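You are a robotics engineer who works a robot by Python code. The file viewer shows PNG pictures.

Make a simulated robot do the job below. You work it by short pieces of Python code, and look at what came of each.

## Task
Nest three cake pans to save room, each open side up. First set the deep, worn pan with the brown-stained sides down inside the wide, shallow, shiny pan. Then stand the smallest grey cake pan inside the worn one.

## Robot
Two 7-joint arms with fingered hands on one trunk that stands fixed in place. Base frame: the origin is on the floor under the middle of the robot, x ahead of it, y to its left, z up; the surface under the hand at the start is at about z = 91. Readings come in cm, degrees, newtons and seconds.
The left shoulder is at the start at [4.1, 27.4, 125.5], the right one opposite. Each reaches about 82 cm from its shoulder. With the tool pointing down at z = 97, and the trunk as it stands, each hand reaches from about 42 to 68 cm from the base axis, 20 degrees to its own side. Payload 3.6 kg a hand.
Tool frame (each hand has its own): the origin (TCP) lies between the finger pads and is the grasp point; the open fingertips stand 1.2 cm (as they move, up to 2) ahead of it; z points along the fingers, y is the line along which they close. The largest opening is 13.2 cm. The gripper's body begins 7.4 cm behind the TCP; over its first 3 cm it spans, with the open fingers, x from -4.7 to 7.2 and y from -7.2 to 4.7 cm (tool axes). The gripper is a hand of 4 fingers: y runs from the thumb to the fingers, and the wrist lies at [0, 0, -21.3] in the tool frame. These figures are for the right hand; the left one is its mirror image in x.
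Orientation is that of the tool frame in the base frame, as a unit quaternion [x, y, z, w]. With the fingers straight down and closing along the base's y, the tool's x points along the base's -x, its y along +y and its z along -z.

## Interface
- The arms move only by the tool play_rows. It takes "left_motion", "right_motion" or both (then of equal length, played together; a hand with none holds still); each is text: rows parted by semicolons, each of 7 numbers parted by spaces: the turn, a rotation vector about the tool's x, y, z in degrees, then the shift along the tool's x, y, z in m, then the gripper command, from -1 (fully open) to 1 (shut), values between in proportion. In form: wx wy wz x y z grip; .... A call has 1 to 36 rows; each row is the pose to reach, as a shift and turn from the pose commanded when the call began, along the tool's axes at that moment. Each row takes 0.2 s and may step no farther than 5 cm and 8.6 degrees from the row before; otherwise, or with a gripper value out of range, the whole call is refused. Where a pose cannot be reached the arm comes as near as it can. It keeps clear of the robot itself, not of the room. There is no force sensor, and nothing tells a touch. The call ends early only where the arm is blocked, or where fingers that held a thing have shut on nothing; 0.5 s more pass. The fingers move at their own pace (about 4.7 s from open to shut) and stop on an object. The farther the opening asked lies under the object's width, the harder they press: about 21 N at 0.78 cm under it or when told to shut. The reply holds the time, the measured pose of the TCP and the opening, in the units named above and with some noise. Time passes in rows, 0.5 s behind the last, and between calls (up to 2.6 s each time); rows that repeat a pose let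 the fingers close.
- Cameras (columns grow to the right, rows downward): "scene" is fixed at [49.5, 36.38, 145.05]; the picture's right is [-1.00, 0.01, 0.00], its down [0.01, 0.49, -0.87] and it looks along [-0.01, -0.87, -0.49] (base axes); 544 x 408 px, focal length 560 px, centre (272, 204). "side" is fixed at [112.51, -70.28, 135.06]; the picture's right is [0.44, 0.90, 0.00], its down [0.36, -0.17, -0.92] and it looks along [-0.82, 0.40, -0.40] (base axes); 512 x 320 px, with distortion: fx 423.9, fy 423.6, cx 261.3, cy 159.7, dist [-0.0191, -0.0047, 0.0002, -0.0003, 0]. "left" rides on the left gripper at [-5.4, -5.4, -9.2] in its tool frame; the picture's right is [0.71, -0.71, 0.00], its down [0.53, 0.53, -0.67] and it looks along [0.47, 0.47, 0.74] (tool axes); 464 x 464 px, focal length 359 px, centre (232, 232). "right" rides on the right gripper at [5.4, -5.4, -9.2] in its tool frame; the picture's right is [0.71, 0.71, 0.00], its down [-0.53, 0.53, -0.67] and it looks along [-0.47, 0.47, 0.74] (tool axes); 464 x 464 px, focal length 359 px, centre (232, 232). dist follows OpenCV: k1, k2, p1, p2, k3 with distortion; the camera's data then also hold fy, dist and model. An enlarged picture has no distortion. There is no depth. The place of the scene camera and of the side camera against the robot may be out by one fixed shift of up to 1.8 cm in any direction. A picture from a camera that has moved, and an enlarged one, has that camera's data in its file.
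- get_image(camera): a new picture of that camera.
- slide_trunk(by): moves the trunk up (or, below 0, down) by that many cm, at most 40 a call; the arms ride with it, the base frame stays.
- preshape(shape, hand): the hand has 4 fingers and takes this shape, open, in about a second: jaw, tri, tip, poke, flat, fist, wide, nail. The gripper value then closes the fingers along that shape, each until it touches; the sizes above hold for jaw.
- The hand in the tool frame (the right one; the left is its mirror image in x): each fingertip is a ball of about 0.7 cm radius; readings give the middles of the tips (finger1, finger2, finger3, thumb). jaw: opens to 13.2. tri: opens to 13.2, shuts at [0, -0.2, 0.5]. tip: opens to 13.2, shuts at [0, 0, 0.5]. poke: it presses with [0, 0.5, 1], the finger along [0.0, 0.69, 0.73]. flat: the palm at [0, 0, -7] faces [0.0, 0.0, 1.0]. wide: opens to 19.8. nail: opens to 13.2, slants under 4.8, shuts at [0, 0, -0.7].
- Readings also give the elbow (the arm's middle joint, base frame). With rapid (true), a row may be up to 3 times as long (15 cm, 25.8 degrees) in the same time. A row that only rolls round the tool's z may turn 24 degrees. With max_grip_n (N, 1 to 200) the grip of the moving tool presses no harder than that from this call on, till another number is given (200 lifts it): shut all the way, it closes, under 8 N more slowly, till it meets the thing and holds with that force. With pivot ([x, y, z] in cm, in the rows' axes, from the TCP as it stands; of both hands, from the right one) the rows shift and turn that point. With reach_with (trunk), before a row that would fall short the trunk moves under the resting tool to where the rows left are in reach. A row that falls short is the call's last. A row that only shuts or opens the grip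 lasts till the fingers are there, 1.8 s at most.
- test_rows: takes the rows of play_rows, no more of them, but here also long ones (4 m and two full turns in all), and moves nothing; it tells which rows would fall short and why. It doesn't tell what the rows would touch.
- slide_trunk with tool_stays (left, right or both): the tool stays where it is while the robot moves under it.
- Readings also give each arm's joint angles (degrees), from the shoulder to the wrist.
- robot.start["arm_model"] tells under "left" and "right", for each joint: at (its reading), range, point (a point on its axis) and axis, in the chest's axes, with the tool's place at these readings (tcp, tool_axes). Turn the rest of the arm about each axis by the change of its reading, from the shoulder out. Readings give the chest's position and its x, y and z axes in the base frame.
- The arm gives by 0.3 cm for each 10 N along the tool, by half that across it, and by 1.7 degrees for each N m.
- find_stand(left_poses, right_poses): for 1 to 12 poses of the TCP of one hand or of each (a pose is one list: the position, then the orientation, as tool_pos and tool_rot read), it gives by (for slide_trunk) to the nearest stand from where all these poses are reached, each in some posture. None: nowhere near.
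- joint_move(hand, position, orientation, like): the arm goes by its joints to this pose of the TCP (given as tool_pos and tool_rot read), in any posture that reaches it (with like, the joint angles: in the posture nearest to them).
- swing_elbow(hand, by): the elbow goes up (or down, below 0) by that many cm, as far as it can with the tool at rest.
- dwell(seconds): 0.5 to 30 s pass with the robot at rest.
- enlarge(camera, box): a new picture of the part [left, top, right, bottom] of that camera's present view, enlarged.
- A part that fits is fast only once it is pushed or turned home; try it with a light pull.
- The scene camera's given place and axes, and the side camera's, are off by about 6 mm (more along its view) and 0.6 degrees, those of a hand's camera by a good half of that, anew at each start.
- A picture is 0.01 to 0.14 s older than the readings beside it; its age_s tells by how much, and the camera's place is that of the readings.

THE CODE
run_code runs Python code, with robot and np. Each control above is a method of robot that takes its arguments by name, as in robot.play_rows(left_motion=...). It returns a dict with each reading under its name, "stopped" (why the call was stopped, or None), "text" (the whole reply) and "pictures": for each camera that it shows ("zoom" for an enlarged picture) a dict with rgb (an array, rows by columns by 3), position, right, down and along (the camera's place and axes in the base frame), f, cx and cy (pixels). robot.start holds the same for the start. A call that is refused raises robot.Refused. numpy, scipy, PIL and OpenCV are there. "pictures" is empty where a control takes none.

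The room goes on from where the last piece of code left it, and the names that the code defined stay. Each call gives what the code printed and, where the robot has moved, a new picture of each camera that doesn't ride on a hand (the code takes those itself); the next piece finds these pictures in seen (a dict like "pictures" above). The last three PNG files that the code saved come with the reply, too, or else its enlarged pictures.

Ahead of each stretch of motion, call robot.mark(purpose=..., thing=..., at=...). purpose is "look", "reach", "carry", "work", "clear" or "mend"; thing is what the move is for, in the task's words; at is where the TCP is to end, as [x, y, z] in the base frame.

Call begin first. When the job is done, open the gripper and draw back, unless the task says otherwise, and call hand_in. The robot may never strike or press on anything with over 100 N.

Request:
begin()

```text
The code runs in /workdir/runs/start0.
time_s: 0.0
left_tool_pos: [35.05, -5.97, 118.78]
left_tool_rot: [0.001, 1.0, -0.001, -0.001]
left_grip_width: 13.2
left_shape: jaw
left_fingertips: [[-7.3, 0.02, 0.54], [-0.06, 7.3, 0.49], [7.31, 0.0, 0.64], [0.03, -7.32, 0.47]]
left_joint angles: [111.7, 20.2, -69.4, 86.4, -69.0, 94.4, 1.5]
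left_elbow: [32.59, 22.31, 136.88]
right_tool_pos: [33.75, -38.03, 110.03]
right_tool_rot: [-0.001, 1.0, 0.0, -0.001]
right_grip_width: 13.19
right_shape: jaw
right_fingertips: [[7.13, 0.04, 0.5], [-0.02, 7.17, 0.49], [-7.21, -0.04, 0.52], [0.04, -7.27, 0.48]]
right_joint angles: [42.6, 87.6, -24.3, 125.5, 101.1, -101.2, -40.0]
right_elbow: [13.54, -57.93, 125.19]
trunk travel left (down, up): [-50.5, 17.1]
chest position: [0.33, -0.06, 122.81]
chest axes: [[0.9999, 0.0002, -0.0101], [-0.0002, 1.0, 0.0001], [0.0101, -0.0001, 0.9999]]
at 0 s; pictures: scene, side
```

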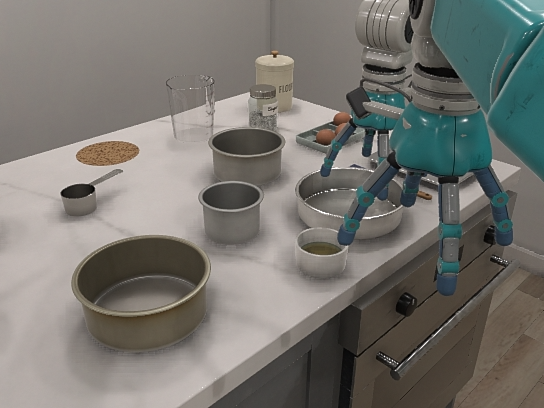

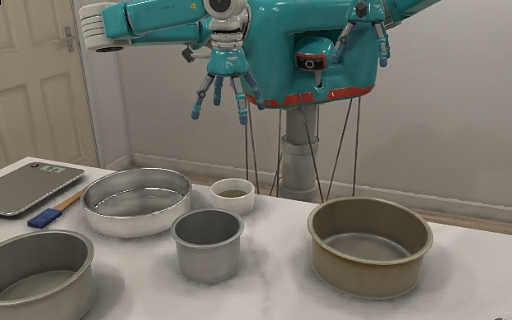

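```python
from PIL import Image
import json
print(robot.start.keys())
for k,v in robot.start['pictures'].items():
    print(k,{a:b for a,b in v.items() if a!='rgb'})
print(robot.start['arm_model'])
def save(p,name,scale=1):
    im=Image.fromarray(p['rgb'])
    if scale!=1: im=im.resize((int(im.width*scale),int(im.height*scale)),Image.LANCZOS)
    im.save(name)
L=robot.get_image(camera='left')['pictures']['left']
R=robot.get_image(camera='right')['pictures']['right']
save(robot.start['pictures']['scene'],'s.png',2.5)
Image.fromarray(np.hstack([L['rgb'],R['rgb']])).save('h.png')
save(robot.start['pictures']['side'],'d.png',2.5)
```

```text
dict_keys(['stopped', 'text', 'time_s', 'left_tool_pos', 'left_tool_rot', 'left_grip_width', 'left_shape', 'left_fingertips', 'left_joint angles', 'left_elbow', 'right_tool_pos', 'right_tool_rot', 'right_grip_width', 'right_shape', 'right_fingertips', 'right_joint angles', 'right_elbow', 'trunk travel left (down, up)', 'chest position', 'chest axes', 'pictures', 'arm_model'])
scene {'position': array([ 49.5 ,  36.38, 145.05]), 'right': array([-0.9999,  0.0108,  0.    ]), 'down': array([ 0.0053,  0.4852, -0.8744]), 'along': array([-0.0095, -0.8743, -0.4852]), 'f': 560.5, 'cx': 272.0, 'cy': 204.0, 'age_s': 0.133}
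right {'position': array([ 28.34, -43.37, 119.42]), 'right': array([-0.7075,  0.7067, -0.001 ]), 'down': array([0.5259, 0.5274, 0.6673]), 'along': array([ 0.4721,  0.4715, -0.7448]), 'f': 358.6, 'cx': 232.0, 'cy': 232.0, 'age_s': 0.128}
left {'position': array([ 40.38, -11.48, 127.79]), 'right': array([-0.7063, -0.7079,  0.0035]), 'down': array([-0.5245,  0.5266,  0.669 ]), 'along': array([-0.4754,  0.4707, -0.7433]), 'f': 358.6, 'cx': 232.0, 'cy': 232.0, 'age_s': 0.109}
side {'position': array([112.51, -70.28, 135.06]), 'right': array([0.4352, 0.9004, 0.    ]), 'down': array([ 0.3616, -0.1748, -0.9158]), 'along': array([-0.8245,  0.3985, -0.4017]), 'f': 423.9, 'cx': 261.3, 'cy': 159.7, 'fy': 423.6, 'dist': array([-0.0191, -0.0047,  0.0002, -0.0003,  0.    ]), 'model': 'radial', 'age_s': 0.114}
{'left': {'at': [111.73, 20.22, -69.37, 86.43, -69.01, 94.36, 1.47], 'range': [[-66.0, 170.0], [-23.0, 147.0], [-147.0, 147.0], [2.0, 144.0], [-164.0, 164.0], [-115.0, 115.0], [-172.0, 172.0]], 'point': [[1.91, 21.47, 0.15], [3.77, 27.45, 2.78], [12.45, 26.91, 6.24], [32.46, 22.72, 14.47], [34.93, 13.55, 16.24], [34.41, -5.97, 17.75], [34.46, -5.98, 12.25]], 'axis': [[0.0002, -0.9554, -0.2955], [-0.3709, -0.2745, 0.8872], [-0.9274, 0.0587, -0.3695], [0.3645, -0.0813, -0.9277], [0.0266, 0.9967, -0.0769], [0.9996, -0.026, 0.009], [-0.0089, 0.0011, 1.0]], 'slides': [False, False, False, False, False, False, False], 'tcp': [34.6, -6.0, -3.54], 'tool_axes': [[-1.0, 0.0004, -0.0089], [0.0004, 1.0, -0.0011], [0.0089, -0.0011, -1.0]]}, 'right': {'at': [42.6, 87.64, -24.27, 125.52, 101.1, -101.19, -39.99], 'range': [[-66.0, 170.0], [-23.0, 147.0], [-147.0, 147.0], [2.0, 144.0], [-164.0, 164.0], [-115.0, 115.0], [-172.0, 172.0]], 'point': [[1.91, -21.45, 0.15], [3.27, -28.1, 0.66], [5.38, -37.2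, 1.07], [13.05, -57.79, 2.82], [20.95, -52.78, 5.24], [33.25, -38.05, 9.16], [33.31, -38.05, 3.66]], 'axis': [[-0.0002, -0.9553, 0.2956], [-0.7356, -0.2001, -0.6472], [0.2264, -0.9731, 0.0435], [-0.2796, -0.0222, 0.9599], [0.6279, 0.7521, 0.2002], [0.7666, -0.6421, 0.0078], [0.01, -0.0002, -1.0]], 'slides': [False, False, False, False, False, False, False], 'tcp': [33.47, -38.05, -12.13], 'tool_axes': [[-1.0, -0.0007, -0.01], [-0.0007, 1.0, -0.0002], [0.01, -0.0002, -1.0]]}}
at 0 s; pictures: s.png, h.png, d.png
```

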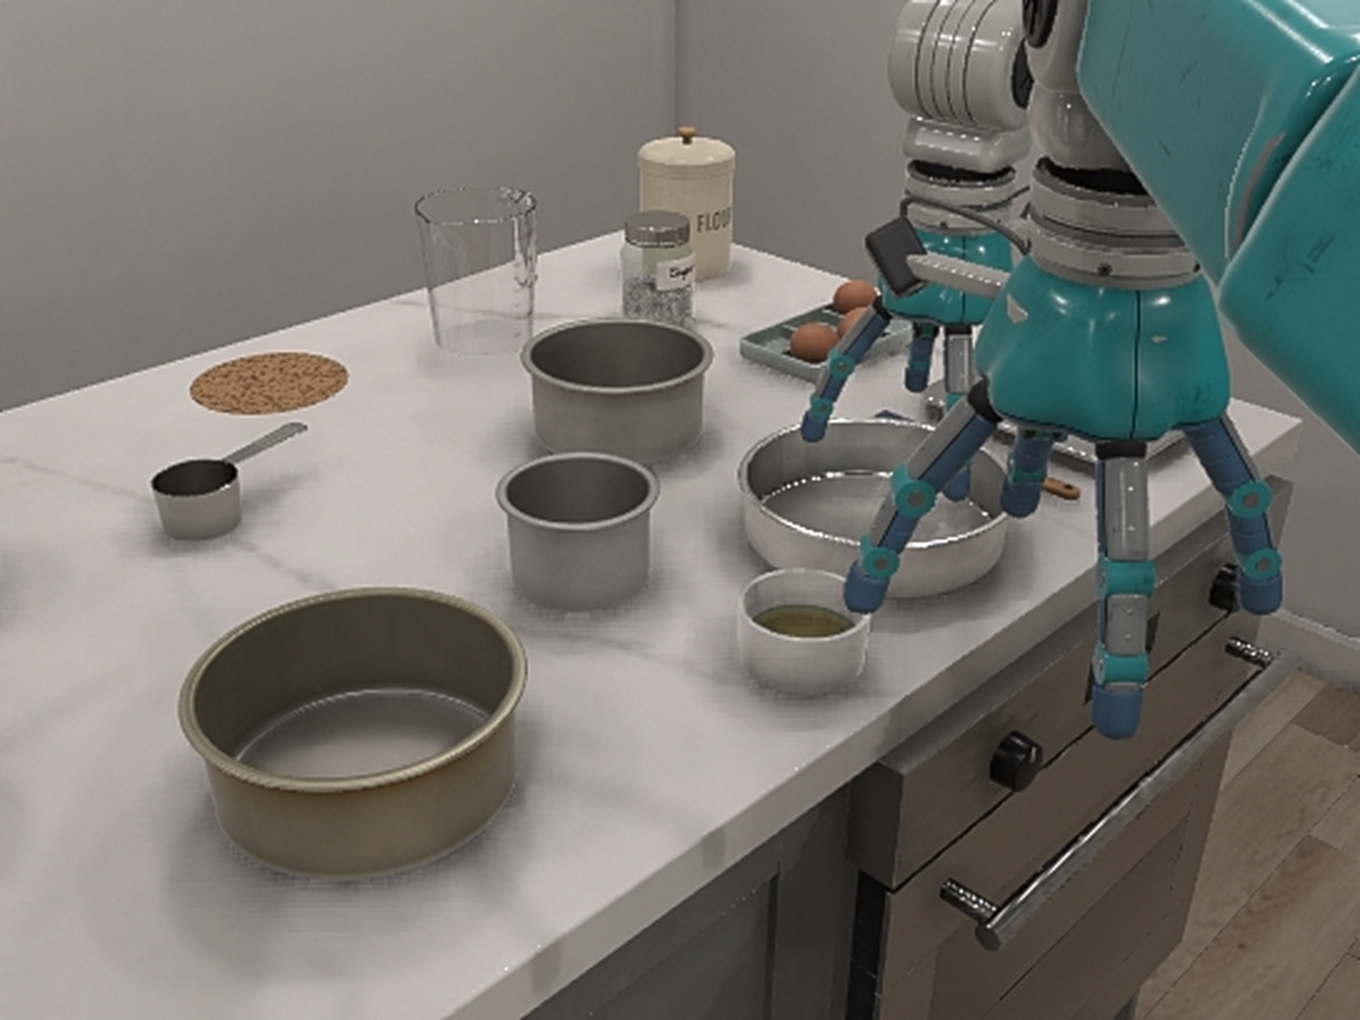

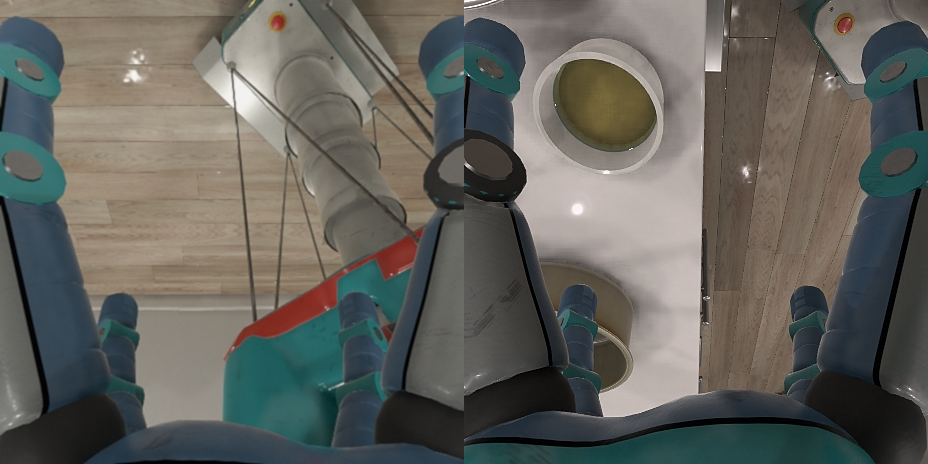

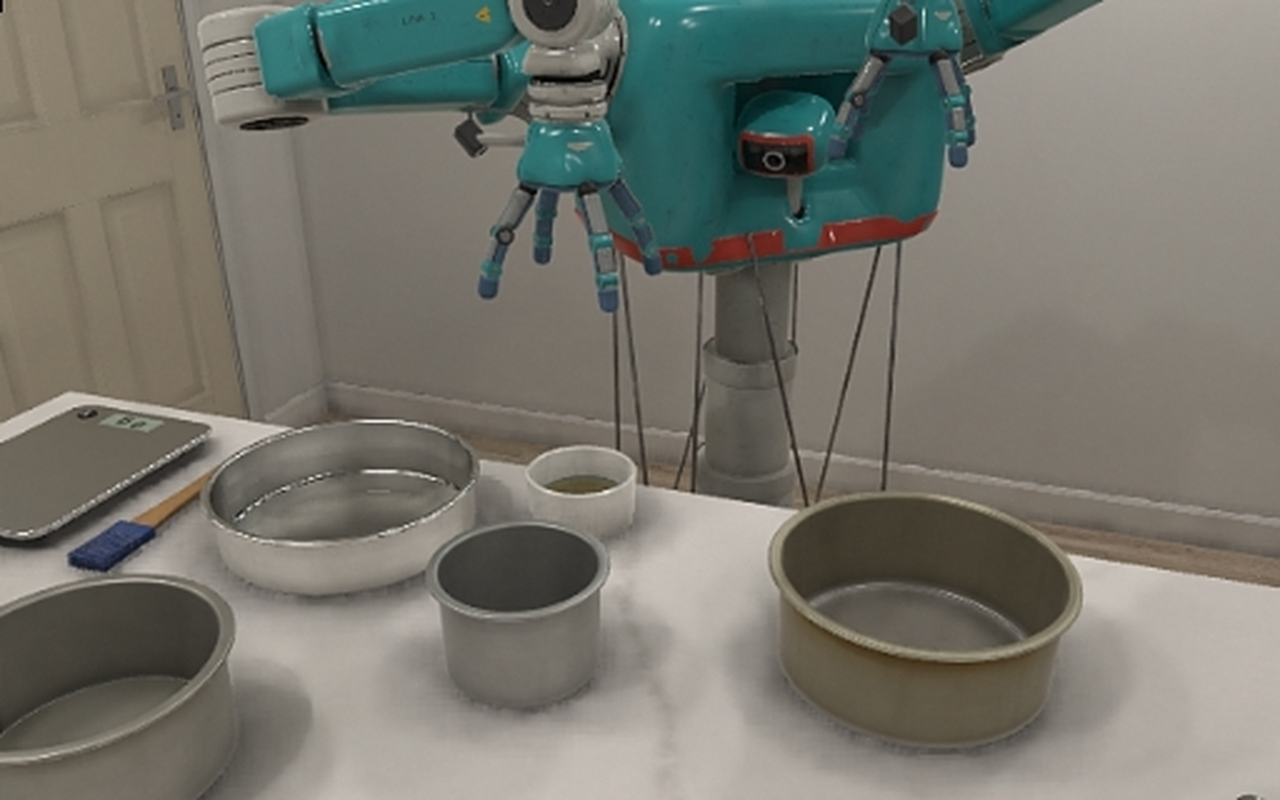

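```python
Z={}
def zoom(name,cam,box):
    r=robot.enlarge(camera=cam,box=box); p=r['pictures']['zoom']; Z[name]=p
    print(name,p['rgb'].shape,{a:b for a,b in p.items() if a!='rgb'})
    save(p,name+'.png'); return p
zoom('worn_s','scene',[60,215,230,365])
zoom('worn_d','side',[295,185,445,310])
```

```text
worn_s (408, 544, 3) {'position': array([ 49.5 ,  36.38, 145.05]), 'right': array([-0.9999,  0.0108,  0.    ]), 'down': array([ 0.0053,  0.4852, -0.8744]), 'along': array([-0.0095, -0.8743, -0.4852]), 'f': 1524.5, 'cx': 617.4, 'cy': -29.9, 'age_s': 0.133}
worn_d (320, 512, 3) {'position': array([112.51, -70.28, 135.06]), 'right': array([0.4352, 0.9004, 0.    ]), 'down': array([ 0.3616, -0.1748, -0.9158]), 'along': array([-0.8245,  0.3985, -0.4017]), 'f': 1076.2, 'cx': -21.7, 'cy': -64.4, 'age_s': 0.114}
at 0 s; pictures: worn_s.png, worn_d.png
```

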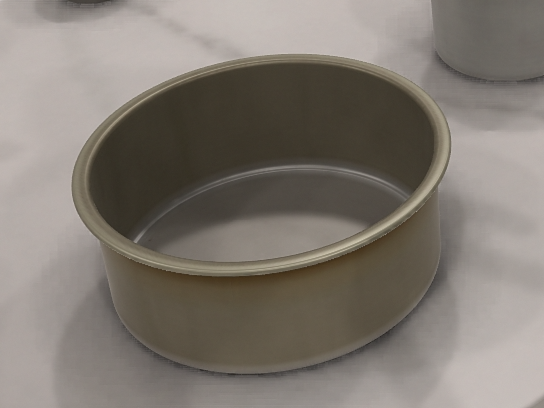

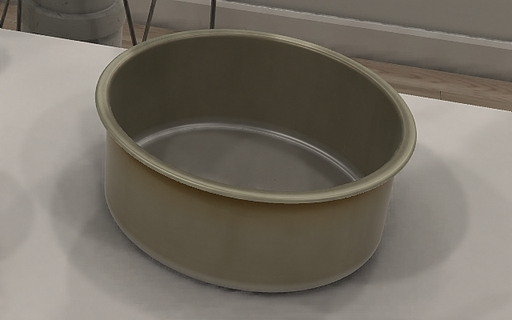

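```python
zoom('shiny_s','scene',[285,155,415,250])
zoom('shiny_d','side',[70,155,205,245])
zoom('small_s','scene',[185,170,280,255])
zoom('small_d','side',[155,200,260,290])
zoom('mid_s','scene',[195,115,300,195])
def up(p,s=2): return np.array(Image.fromarray(p['rgb']).resize((p['rgb'].shape[1]*s,p['rgb'].shape[0]*s),Image.LANCZOS))
def stack(names,fn,s=2):
    ims=[up(Z[n],s) for n in names]
    W=max(i.shape[1] for i in ims)
    ims=[np.pad(i,((0,0),(0,W-i.shape[1]),(0,0))) for i in ims]
    Image.fromarray(np.vstack(ims)).save(fn)
stack(['shiny_s','shiny_d'],'a.png');stack(['small_s','small_d'],'b.png');stack(['worn_s','worn_d'],'c.png')
```

```text
shiny_s (408, 544, 3) {'position': array([ 49.5 ,  36.38, 145.05]), 'right': array([-0.9999,  0.0108,  0.    ]), 'down': array([ 0.0053,  0.4852, -0.8744]), 'along': array([-0.0095, -0.8743, -0.4852]), 'f': 2345.4, 'cx': -54.4, 'cy': 210.3, 'age_s': 0.133}
shiny_d (320, 512, 3) {'position': array([112.51, -70.28, 135.06]), 'right': array([0.4352, 0.9004, 0.    ]), 'down': array([ 0.3616, -0.1748, -0.9158]), 'along': array([-0.8245,  0.3985, -0.4017]), 'f': 1499.4, 'cx': 695.3, 'cy': 16.5, 'age_s': 0.114}
small_s (408, 544, 3) {'position': array([ 49.5 ,  36.38, 145.05]), 'right': array([-0.9999,  0.0108,  0.    ]), 'down': array([ 0.0053,  0.4852, -0.8744]), 'along': array([-0.0095, -0.8743, -0.4852]), 'f': 2690.3, 'cx': 461.6, 'cy': 163.2, 'age_s': 0.133}
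small_d (320, 512, 3) {'position': array([112.51, -70.28, 135.06]), 'right': array([0.4352, 0.9004, 0.    ]), 'down': array([ 0.3616, -0.1748, -0.9158]), 'along': array([-0.8245,  0.3985, -0.4017]), 'f': 1500.8, 'cx': 446.9, 'cy': -143.0, 'age_s': 0.114}
mid_s (408, 544, 3) {'position': array([ 49.5 ,  36.38, 145.05]), 'right': array([-0.9999,  0.0108,  0.    ]), 'down': array([ 0.0053,  0.4852, -0.8744]), 'along': array([-0.0095, -0.8743, -0.4852]), 'f': 2858.5, 'cx': 396.9, 'cy': 453.9, 'age_s': 0.133}
at 0 s; pictures: a.png, b.png, c.png
```

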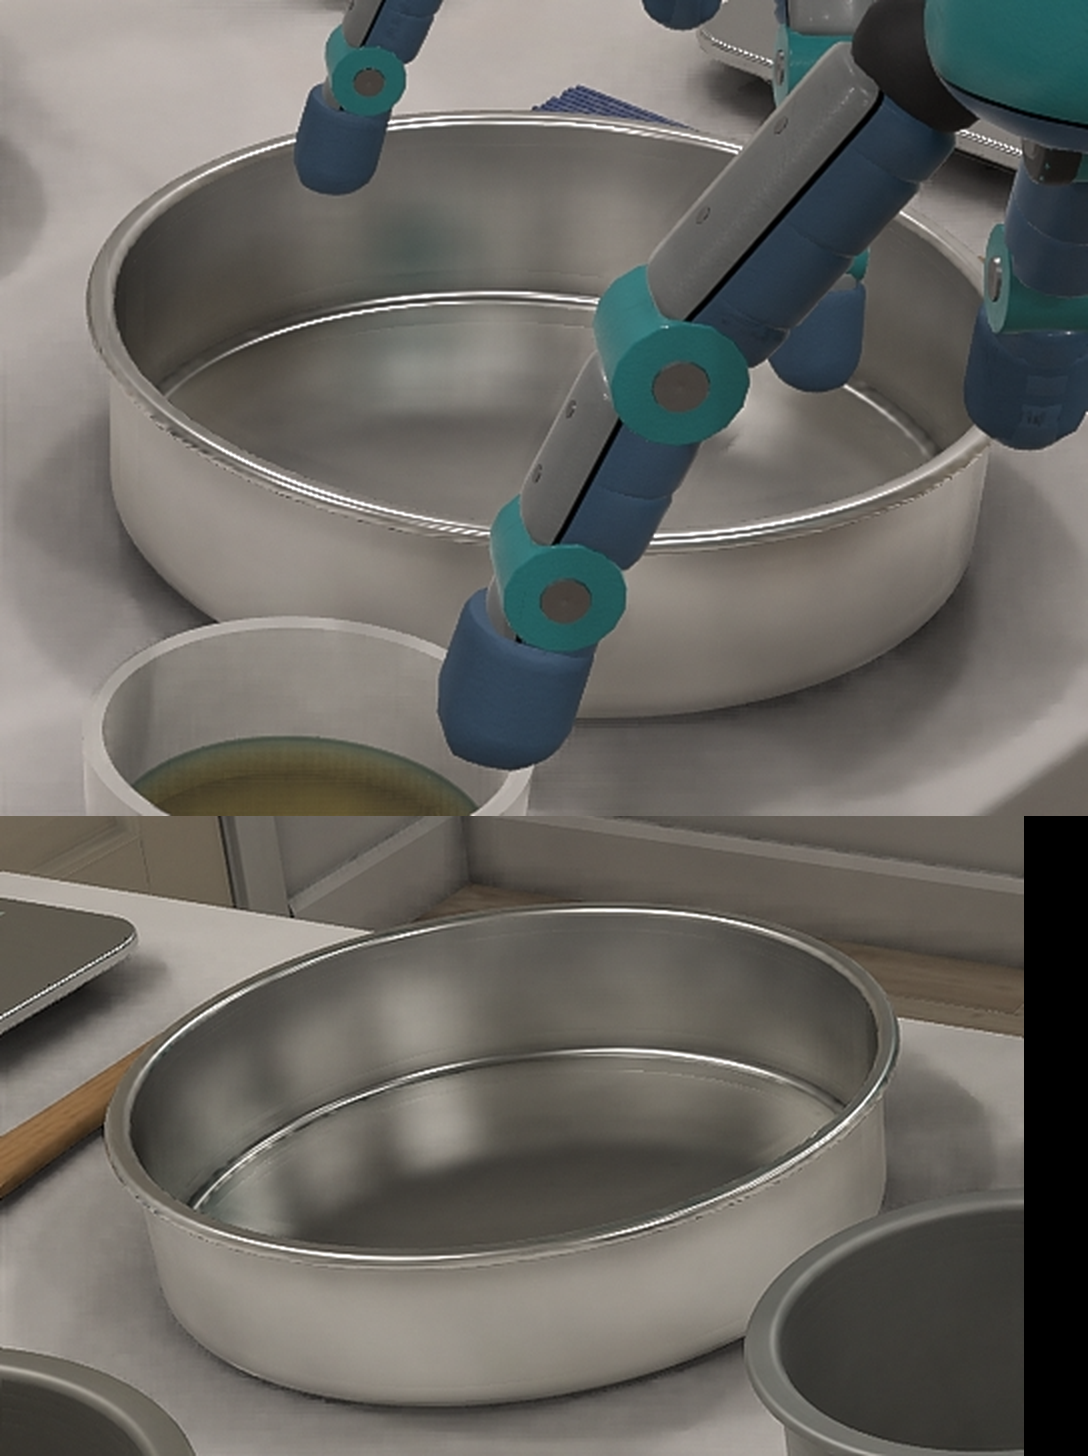

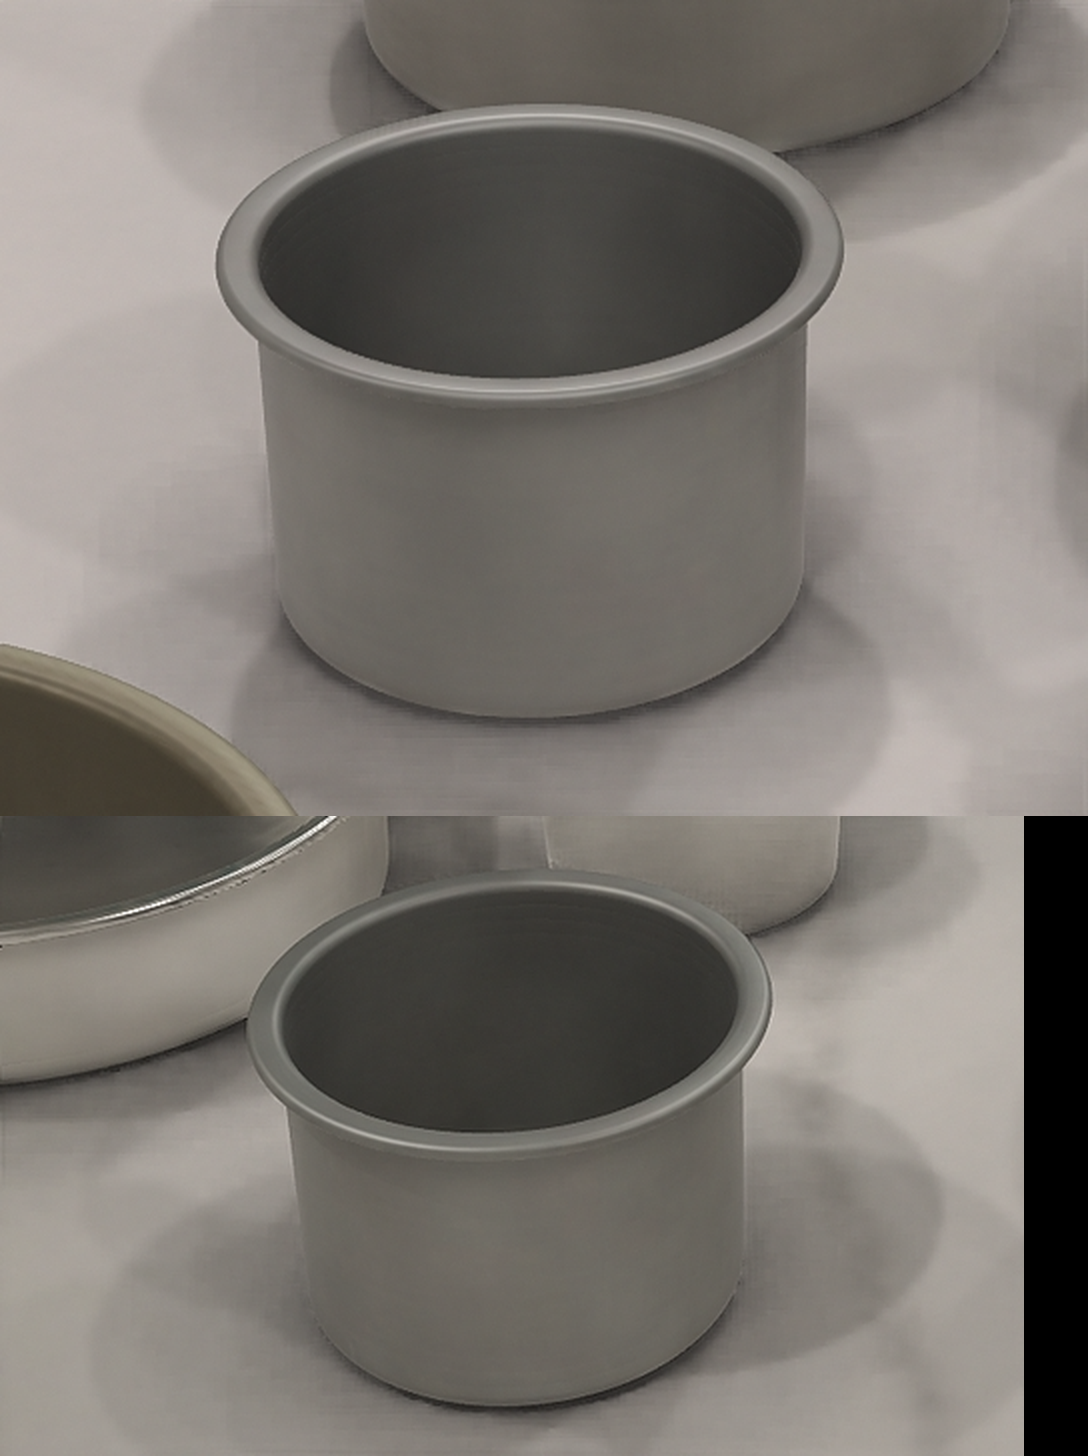

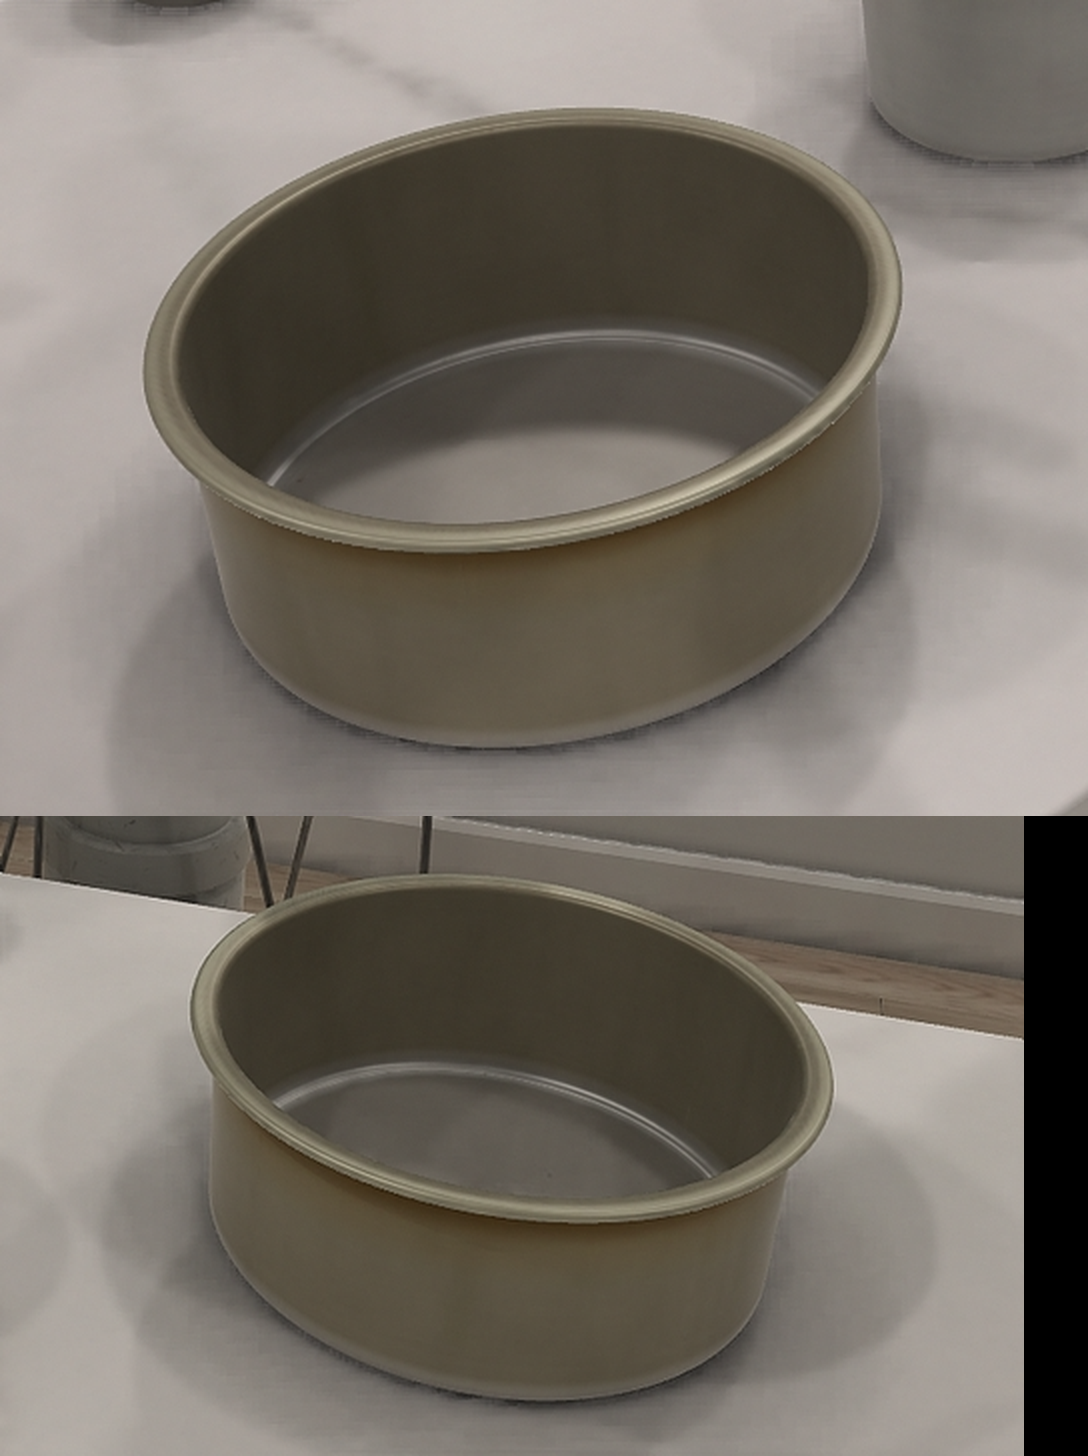

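```python
from scipy.optimize import least_squares
from scipy.spatial.transform import Rotation as Rot
import cv2
def ray(p,u,v):
    d=p['along']+p['right']*(u-p['cx'])/p['f']+p['down']*(v-p['cy'])/p.get('fy',p['f'])
    return d/np.linalg.norm(d)
def onz(p,u,v,z):
    d=ray(p,u,v); t=(z-p['position'][2])/d[2]; return p['position']+t*d
def proj(p,X):
    X=np.atleast_2d(X)-p['position']; z=X@p['along']
    return np.c_[p['cx']+p['f']*(X@p['right'])/z,p['cy']+p.get('fy',p['f'])*(X@p['down'])/z]
def tri(obs):
    A=np.zeros((3,3));b=np.zeros(3)
    for p,u,v in obs:
        d=ray(p,u,v);M=np.eye(3)-np.outer(d,d);A+=M;b+=M@p['position']
    X=np.linalg.solve(A,b)
    return X,[np.round(proj(p,X)[0]-[u,v],1) for p,u,v in obs]
def P(pts,off=0,s=2): return [((u)/s,(v-off)/s) for u,v in pts]
rim={
'worn':{'worn_s':P([(144,370),(160,300),(230,215),(340,153),(460,119),(590,108),(720,121),(830,168),(890,235),(902,290),(880,365),(780,465),(640,525),(450,553),(300,530),(200,479)]),
        'worn_d':P([(190,1008),(215,945),(300,894),(440,874),(600,895),(740,955),(815,1030),(834,1085),(800,1158),(700,1208),(580,1223),(440,1203),(300,1145),(215,1075)],816)},
'small':{'small_s':P([(216,265),(250,192),(350,130),(540,103),(700,122),(800,172),(844,250),(807,322),(700,380),(520,407),(360,385),(260,337)]),
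        'small_d':P([(247,1030),(275,965),(380,896),(540,869),(660,886),(745,935),(773,998),(745,1065),(640,1135),(490,1160),(360,1143),(285,1100)],816)},
'shiny':{'shiny_s':P([(86,305),(110,235),(200,170),(290,137),(420,114),(520,110),(640,120),(730,140),(920,215),(975,265),(985,455),(900,508),(780,543),(660,553),(480,547),(330,510),(200,453),(110,370)]),
        'shiny_d':P([(104,1135),(125,1075),(220,1000),(370,935),(500,910),(620,903),(760,918),(860,965),(900,1035),(882,1095),(780,1178),(600,1245),(400,1270),(250,1255),(145,1205)],816)}}
bot={'worn':{'worn_s':P([(240,640),(300,700),(400,738),(500,747),(620,733),(740,685),(830,615),(872,550)]),'worn_d':P([(215,1230),(260,1295),(360,1357),(460,1389),(570,1400),(680,1380),(745,1325)],816)},
'small':{'small_s':P([(290,620),(340,672),(430,706),(530,717),(640,706),(740,665),(795,605)]),'small_d':P([(322,1330),(370,1375),(440,1400),(520,1406),(620,1388),(700,1345),(735,1295)],816)},
'shiny':{'shiny_s':P([(125,525),(170,582),(220,618),(600,717),(700,714),(820,684),(920,628),(965,570)]),'shiny_d':P([(170,1300),(220,1355),(320,1393),(440,1405),(580,1392),(700,1356),(740,1338),(884,1195)],816)}}
def fit(d,x0,z=None):
    def res(q):
        r=[]
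        zz=q[3] if z is None else z
        for n,pts in d.items():
            for u,v in pts:
                X=onz(Z[n],u,v,zz); r.append(np.hypot(X[0]-q[0],X[1]-q[1])-q[2])
        return r
    s=least_squares(res,x0 if z is None else x0[:3]); return np.round(s.x,2),np.round(np.std(s.fun),3)
for k in rim:
    n=list(rim[k])[0]; c=np.mean([onz(Z[n],u,v,98) for u,v in rim[k][n]],0)
    f=fit(rim[k],[c[0],c[1],8,98]); print(k,'rim',f)
    for n in rim[k]: print('   ',n,fit({n:rim[k][n]},[c[0],c[1],8],f[0][3]))
    f=fit(bot[k],[c[0],c[1],8,91]); print(k,'bot',f)
    for n in rim[k]: print('   ',n,fit({n:bot[k][n]},[c[0],c[1],8],f[0][3]))
```

```text
worn rim (array([ 67.43, -29.26,   9.87,  97.73]), np.float64(0.116))
    worn_s (array([ 67.37, -29.3 ,   9.82]), np.float64(0.114))
    worn_d (array([ 67.48, -29.22,   9.92]), np.float64(0.058))
worn bot (array([ 67.46, -29.36,   8.91,  90.58]), np.float64(0.108))
    worn_s (array([ 67.33, -29.33,   8.84]), np.float64(0.024))
    worn_d (array([ 67.47, -29.17,   9.02]), np.float64(0.077))
small rim (array([ 55.86, -52.58,   5.99,  97.45]), np.float64(0.09))
    small_s (array([ 55.88, -52.56,   5.95]), np.float64(0.095))
    small_d (array([ 55.83, -52.59,   6.03]), np.float64(0.06))
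small bot (array([ 55.93, -52.65,   5.09,  90.2 ]), np.float64(0.056))
    small_s (array([ 55.87, -52.58,   5.02]), np.float64(0.027))
    small_d (array([ 55.9 , -52.58,   5.15]), np.float64(0.032))
shiny rim (array([ 32.89, -59.42,  10.95,  94.7 ]), np.float64(0.281))
    shiny_s (array([ 33.18, -59.26,  10.84]), np.float64(0.121))
    shiny_d (array([ 32.61, -59.64,  11.05]), np.float64(0.098))
shiny bot (array([ 32.98, -59.54,  10.1 ,  90.05]), np.float64(0.126))
    shiny_s (array([ 33.13, -59.23,   9.95]), np.float64(0.065))
    shiny_d (array([ 32.8 , -59.64,  10.15]), np.float64(0.034))
at 0 s; pictures: none, as the robot has not moved
```

```python
zoom('lh_s','scene',[325,140,535,300])
zoom('rh_d','side',[170,55,290,130])
zoom('lh_d','side',[310,0,420,72])
zoom('rh_s','scene',[310,110,430,205])
st=robot.start
def tips(r,h):
    Rm=Rot.from_quat(r[h+'_tool_rot']); return np.array(r[h+'_tool_pos'])+Rm.apply(np.array(r[h+'_fingertips']))
def draw(p,pts,s=2,rad=None,im=None,col=(255,0,0)):
    if im is None: im=up(p,s).copy()
    for X,uv in zip(pts,proj(p,pts)):
        c=(int(round(uv[0]*s)),int(round(uv[1]*s)))
        if abs(c[0])>1e4 or abs(c[1])>1e4: continue
        cv2.circle(im,c,1,col,-1)
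        if rad: cv2.circle(im,c,int(abs(rad*p['f']/((X-p['position'])@p['along'])*s)),col,1)
    return im
T=np.vstack([tips(st,'left'),tips(st,'right')])
def vs(ims,fn):
    W=max(i.shape[1] for i in ims)
    Image.fromarray(np.vstack([np.pad(i,((0,0),(0,W-i.shape[1]),(0,0))) for i in ims])).save(fn)
vs([draw(Z[n],T,2,0.7) for n in ['lh_s','rh_s']],'a.png')
vs([draw(Z[n],T,2,0.7) for n in ['lh_d','rh_d']],'b.png')
def circ(c,r,n=90,nrm=None):
    a=np.linspace(0,2*np.pi,n,endpoint=False); Q=np.c_[r*np.cos(a),r*np.sin(a),0*a]
    if nrm is not None: Q=nrm.apply(Q)
    return Q+np.array(c)
im=draw(R,np.vstack([circ([67.43,-29.26,97.73],9.87),circ([67.43,-29.26,90.5],8.95),circ([32.9,-59.4,94.7],10.95)]),3)
Image.fromarray(im).save('c.png')
```

```text
lh_s (408, 544, 3) {'position': array([ 49.5 ,  36.38, 145.05]), 'right': array([-0.9999,  0.0108,  0.    ]), 'down': array([ 0.0053,  0.4852, -0.8744]), 'along': array([-0.0095, -0.8743, -0.4852]), 'f': 1429.2, 'cx': -130.9, 'cy': 163.2, 'age_s': 0.133}
rh_d (320, 512, 3) {'position': array([112.51, -70.28, 135.06]), 'right': array([0.4352, 0.9004, 0.    ]), 'down': array([ 0.3616, -0.1748, -0.9158]), 'along': array([-0.8245,  0.3985, -0.4017]), 'f': 1801.9, 'cx': 389.3, 'cy': 446.2, 'age_s': 0.114}
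lh_d (320, 512, 3) {'position': array([112.51, -70.28, 135.06]), 'right': array([0.4352, 0.9004, 0.    ]), 'down': array([ 0.3616, -0.1748, -0.9158]), 'along': array([-0.8245,  0.3985, -0.4017]), 'f': 1861.1, 'cx': -201.8, 'cy': 705.8, 'age_s': 0.114}
rh_s (408, 544, 3) {'position': array([ 49.5 ,  36.38, 145.05]), 'right': array([-0.9999,  0.0108,  0.    ]), 'down': array([ 0.0053,  0.4852, -0.8744]), 'along': array([-0.0095, -0.8743, -0.4852]), 'f': 2407.1, 'cx': -148.9, 'cy': 403.7, 'age_s': 0.133}
at 0 s; pictures: a.png, b.png, c.png
```

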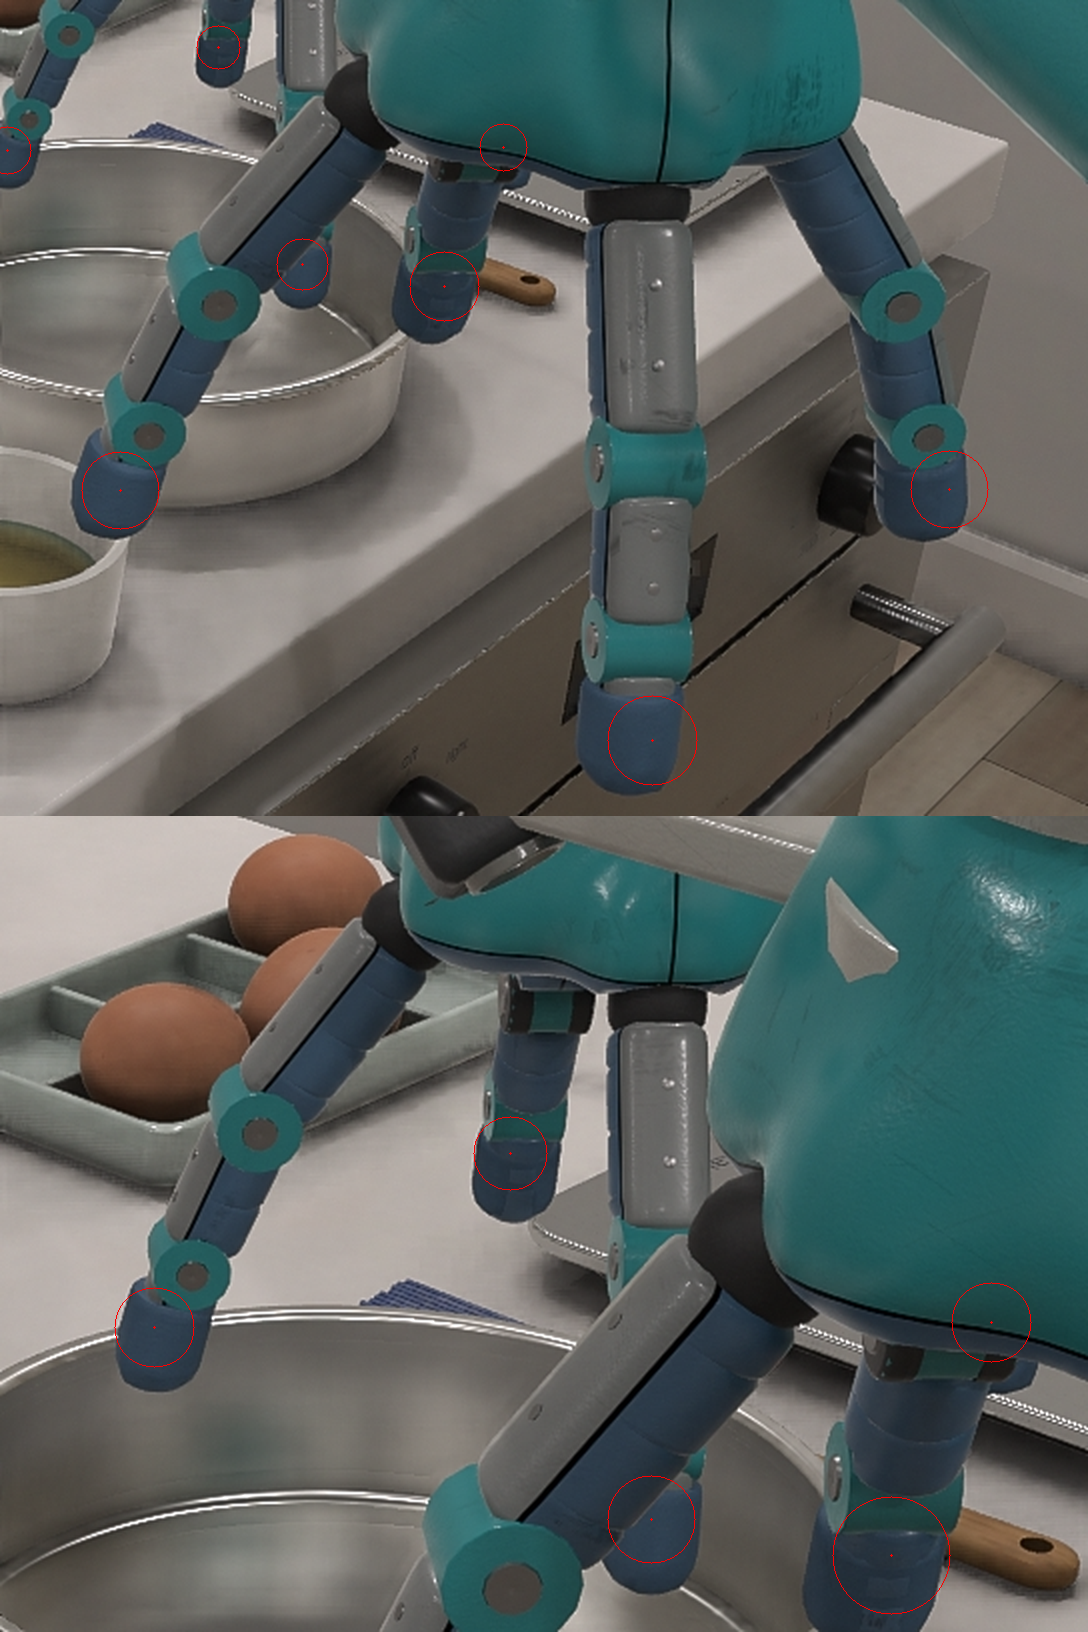

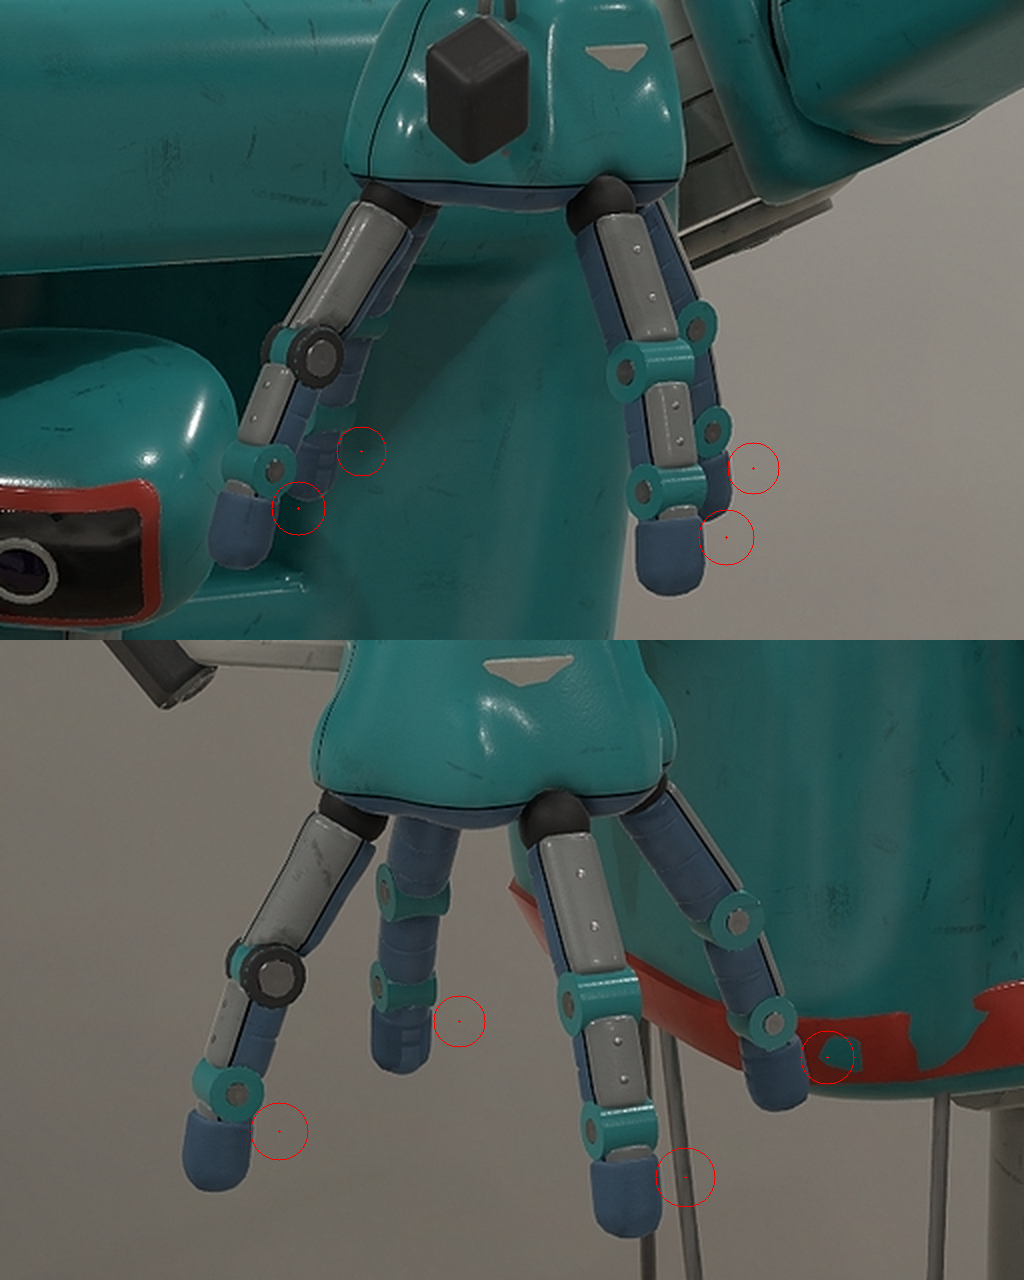

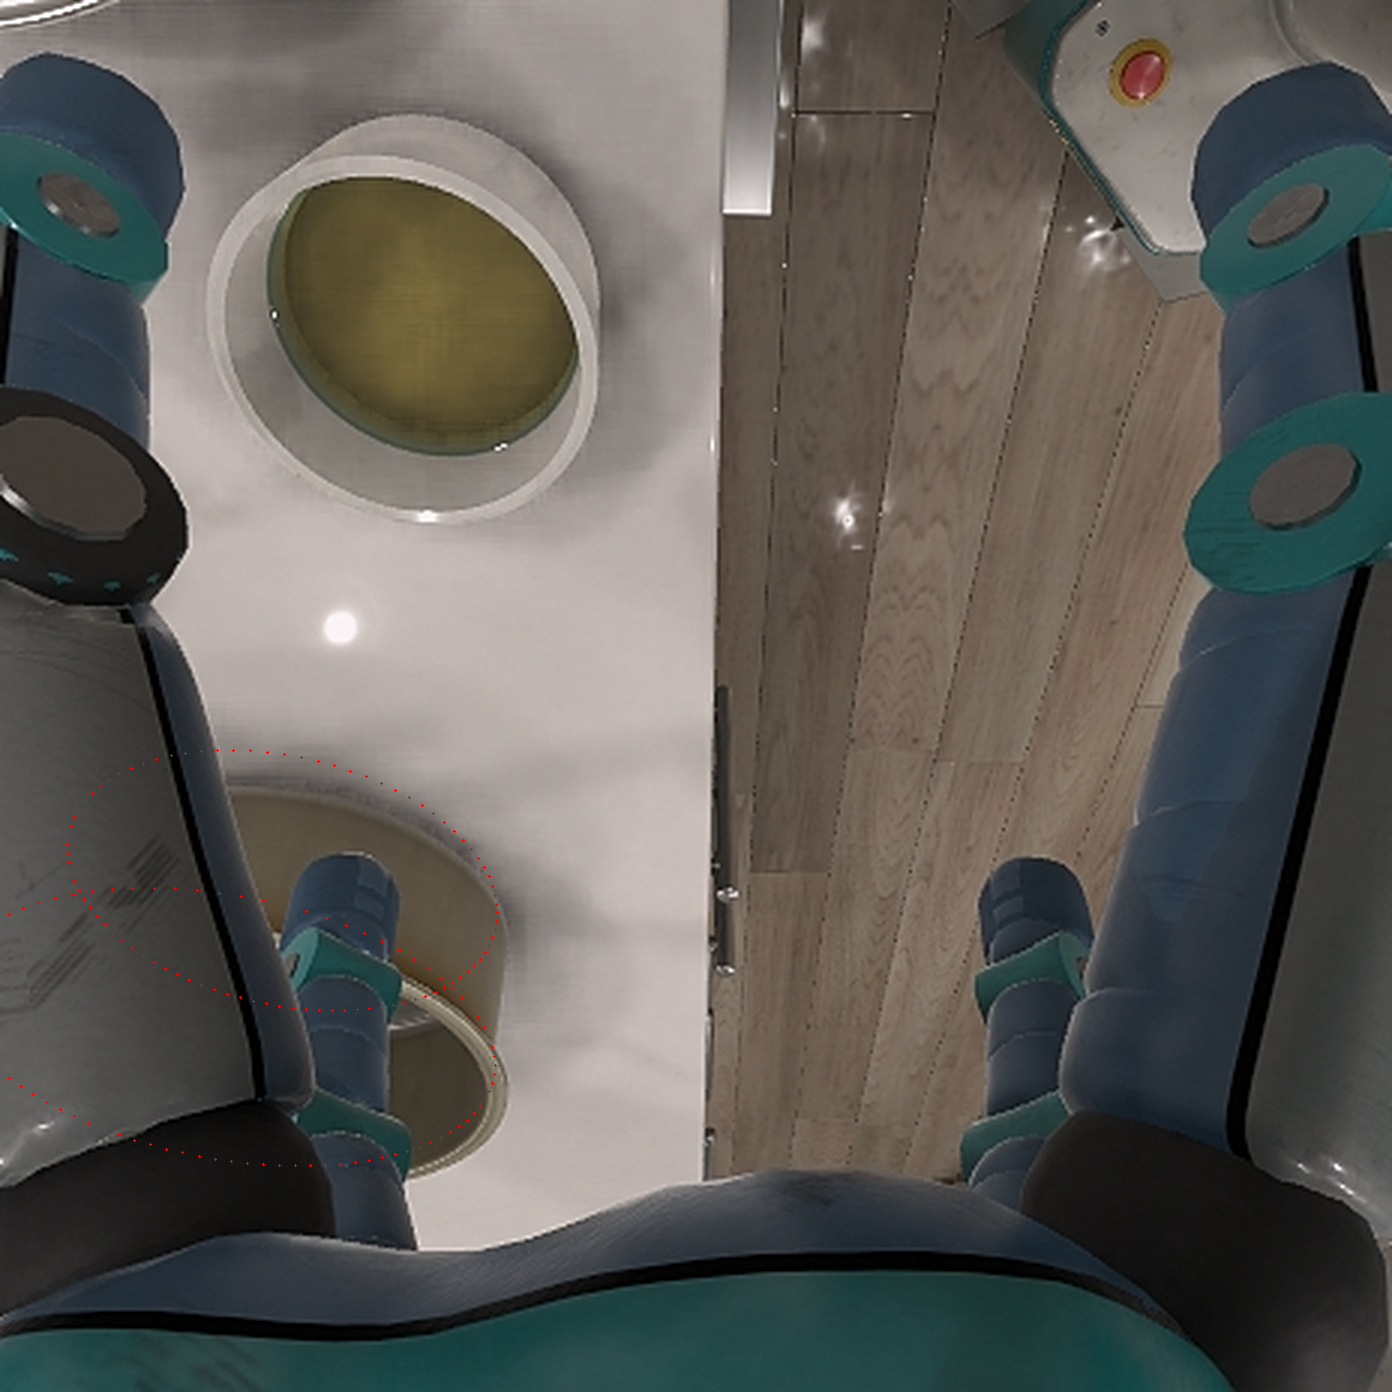

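```python
zoom('ram_s','scene',[280,218,370,286])
zoom('ram_d','side',[190,168,276,222])
zoom('mid_d','side',[0,220,150,320])
stack(['ram_s','ram_d'],'a.png'); stack(['mid_s','mid_d'],'b.png')
Image.fromarray(draw(R,tips(st,'right'),3,0.7)).save('c.png')
```

```text
ram_s (408, 544, 3) {'position': array([ 49.5 ,  36.38, 145.05]), 'right': array([-0.9999,  0.0108,  0.    ]), 'down': array([ 0.0053,  0.4852, -0.8744]), 'along': array([-0.0095, -0.8743, -0.4852]), 'f': 3362.9, 'cx': -46.0, 'cy': -84.0, 'age_s': 0.133}
ram_d (320, 512, 3) {'position': array([112.51, -70.28, 135.06]), 'right': array([0.4352, 0.9004, 0.    ]), 'down': array([ 0.3616, -0.1748, -0.9158]), 'along': array([-0.8245,  0.3985, -0.4017]), 'f': 2509.0, 'cx': 423.5, 'cy': -49.5, 'age_s': 0.114}
mid_d (320, 512, 3) {'position': array([112.51, -70.28, 135.06]), 'right': array([0.4352, 0.9004, 0.    ]), 'down': array([ 0.3616, -0.1748, -0.9158]), 'along': array([-0.8245,  0.3985, -0.4017]), 'f': 1333.9, 'cx': 831.1, 'cy': -190.3, 'age_s': 0.114}
at 0 s; pictures: a.png, b.png, c.png
```

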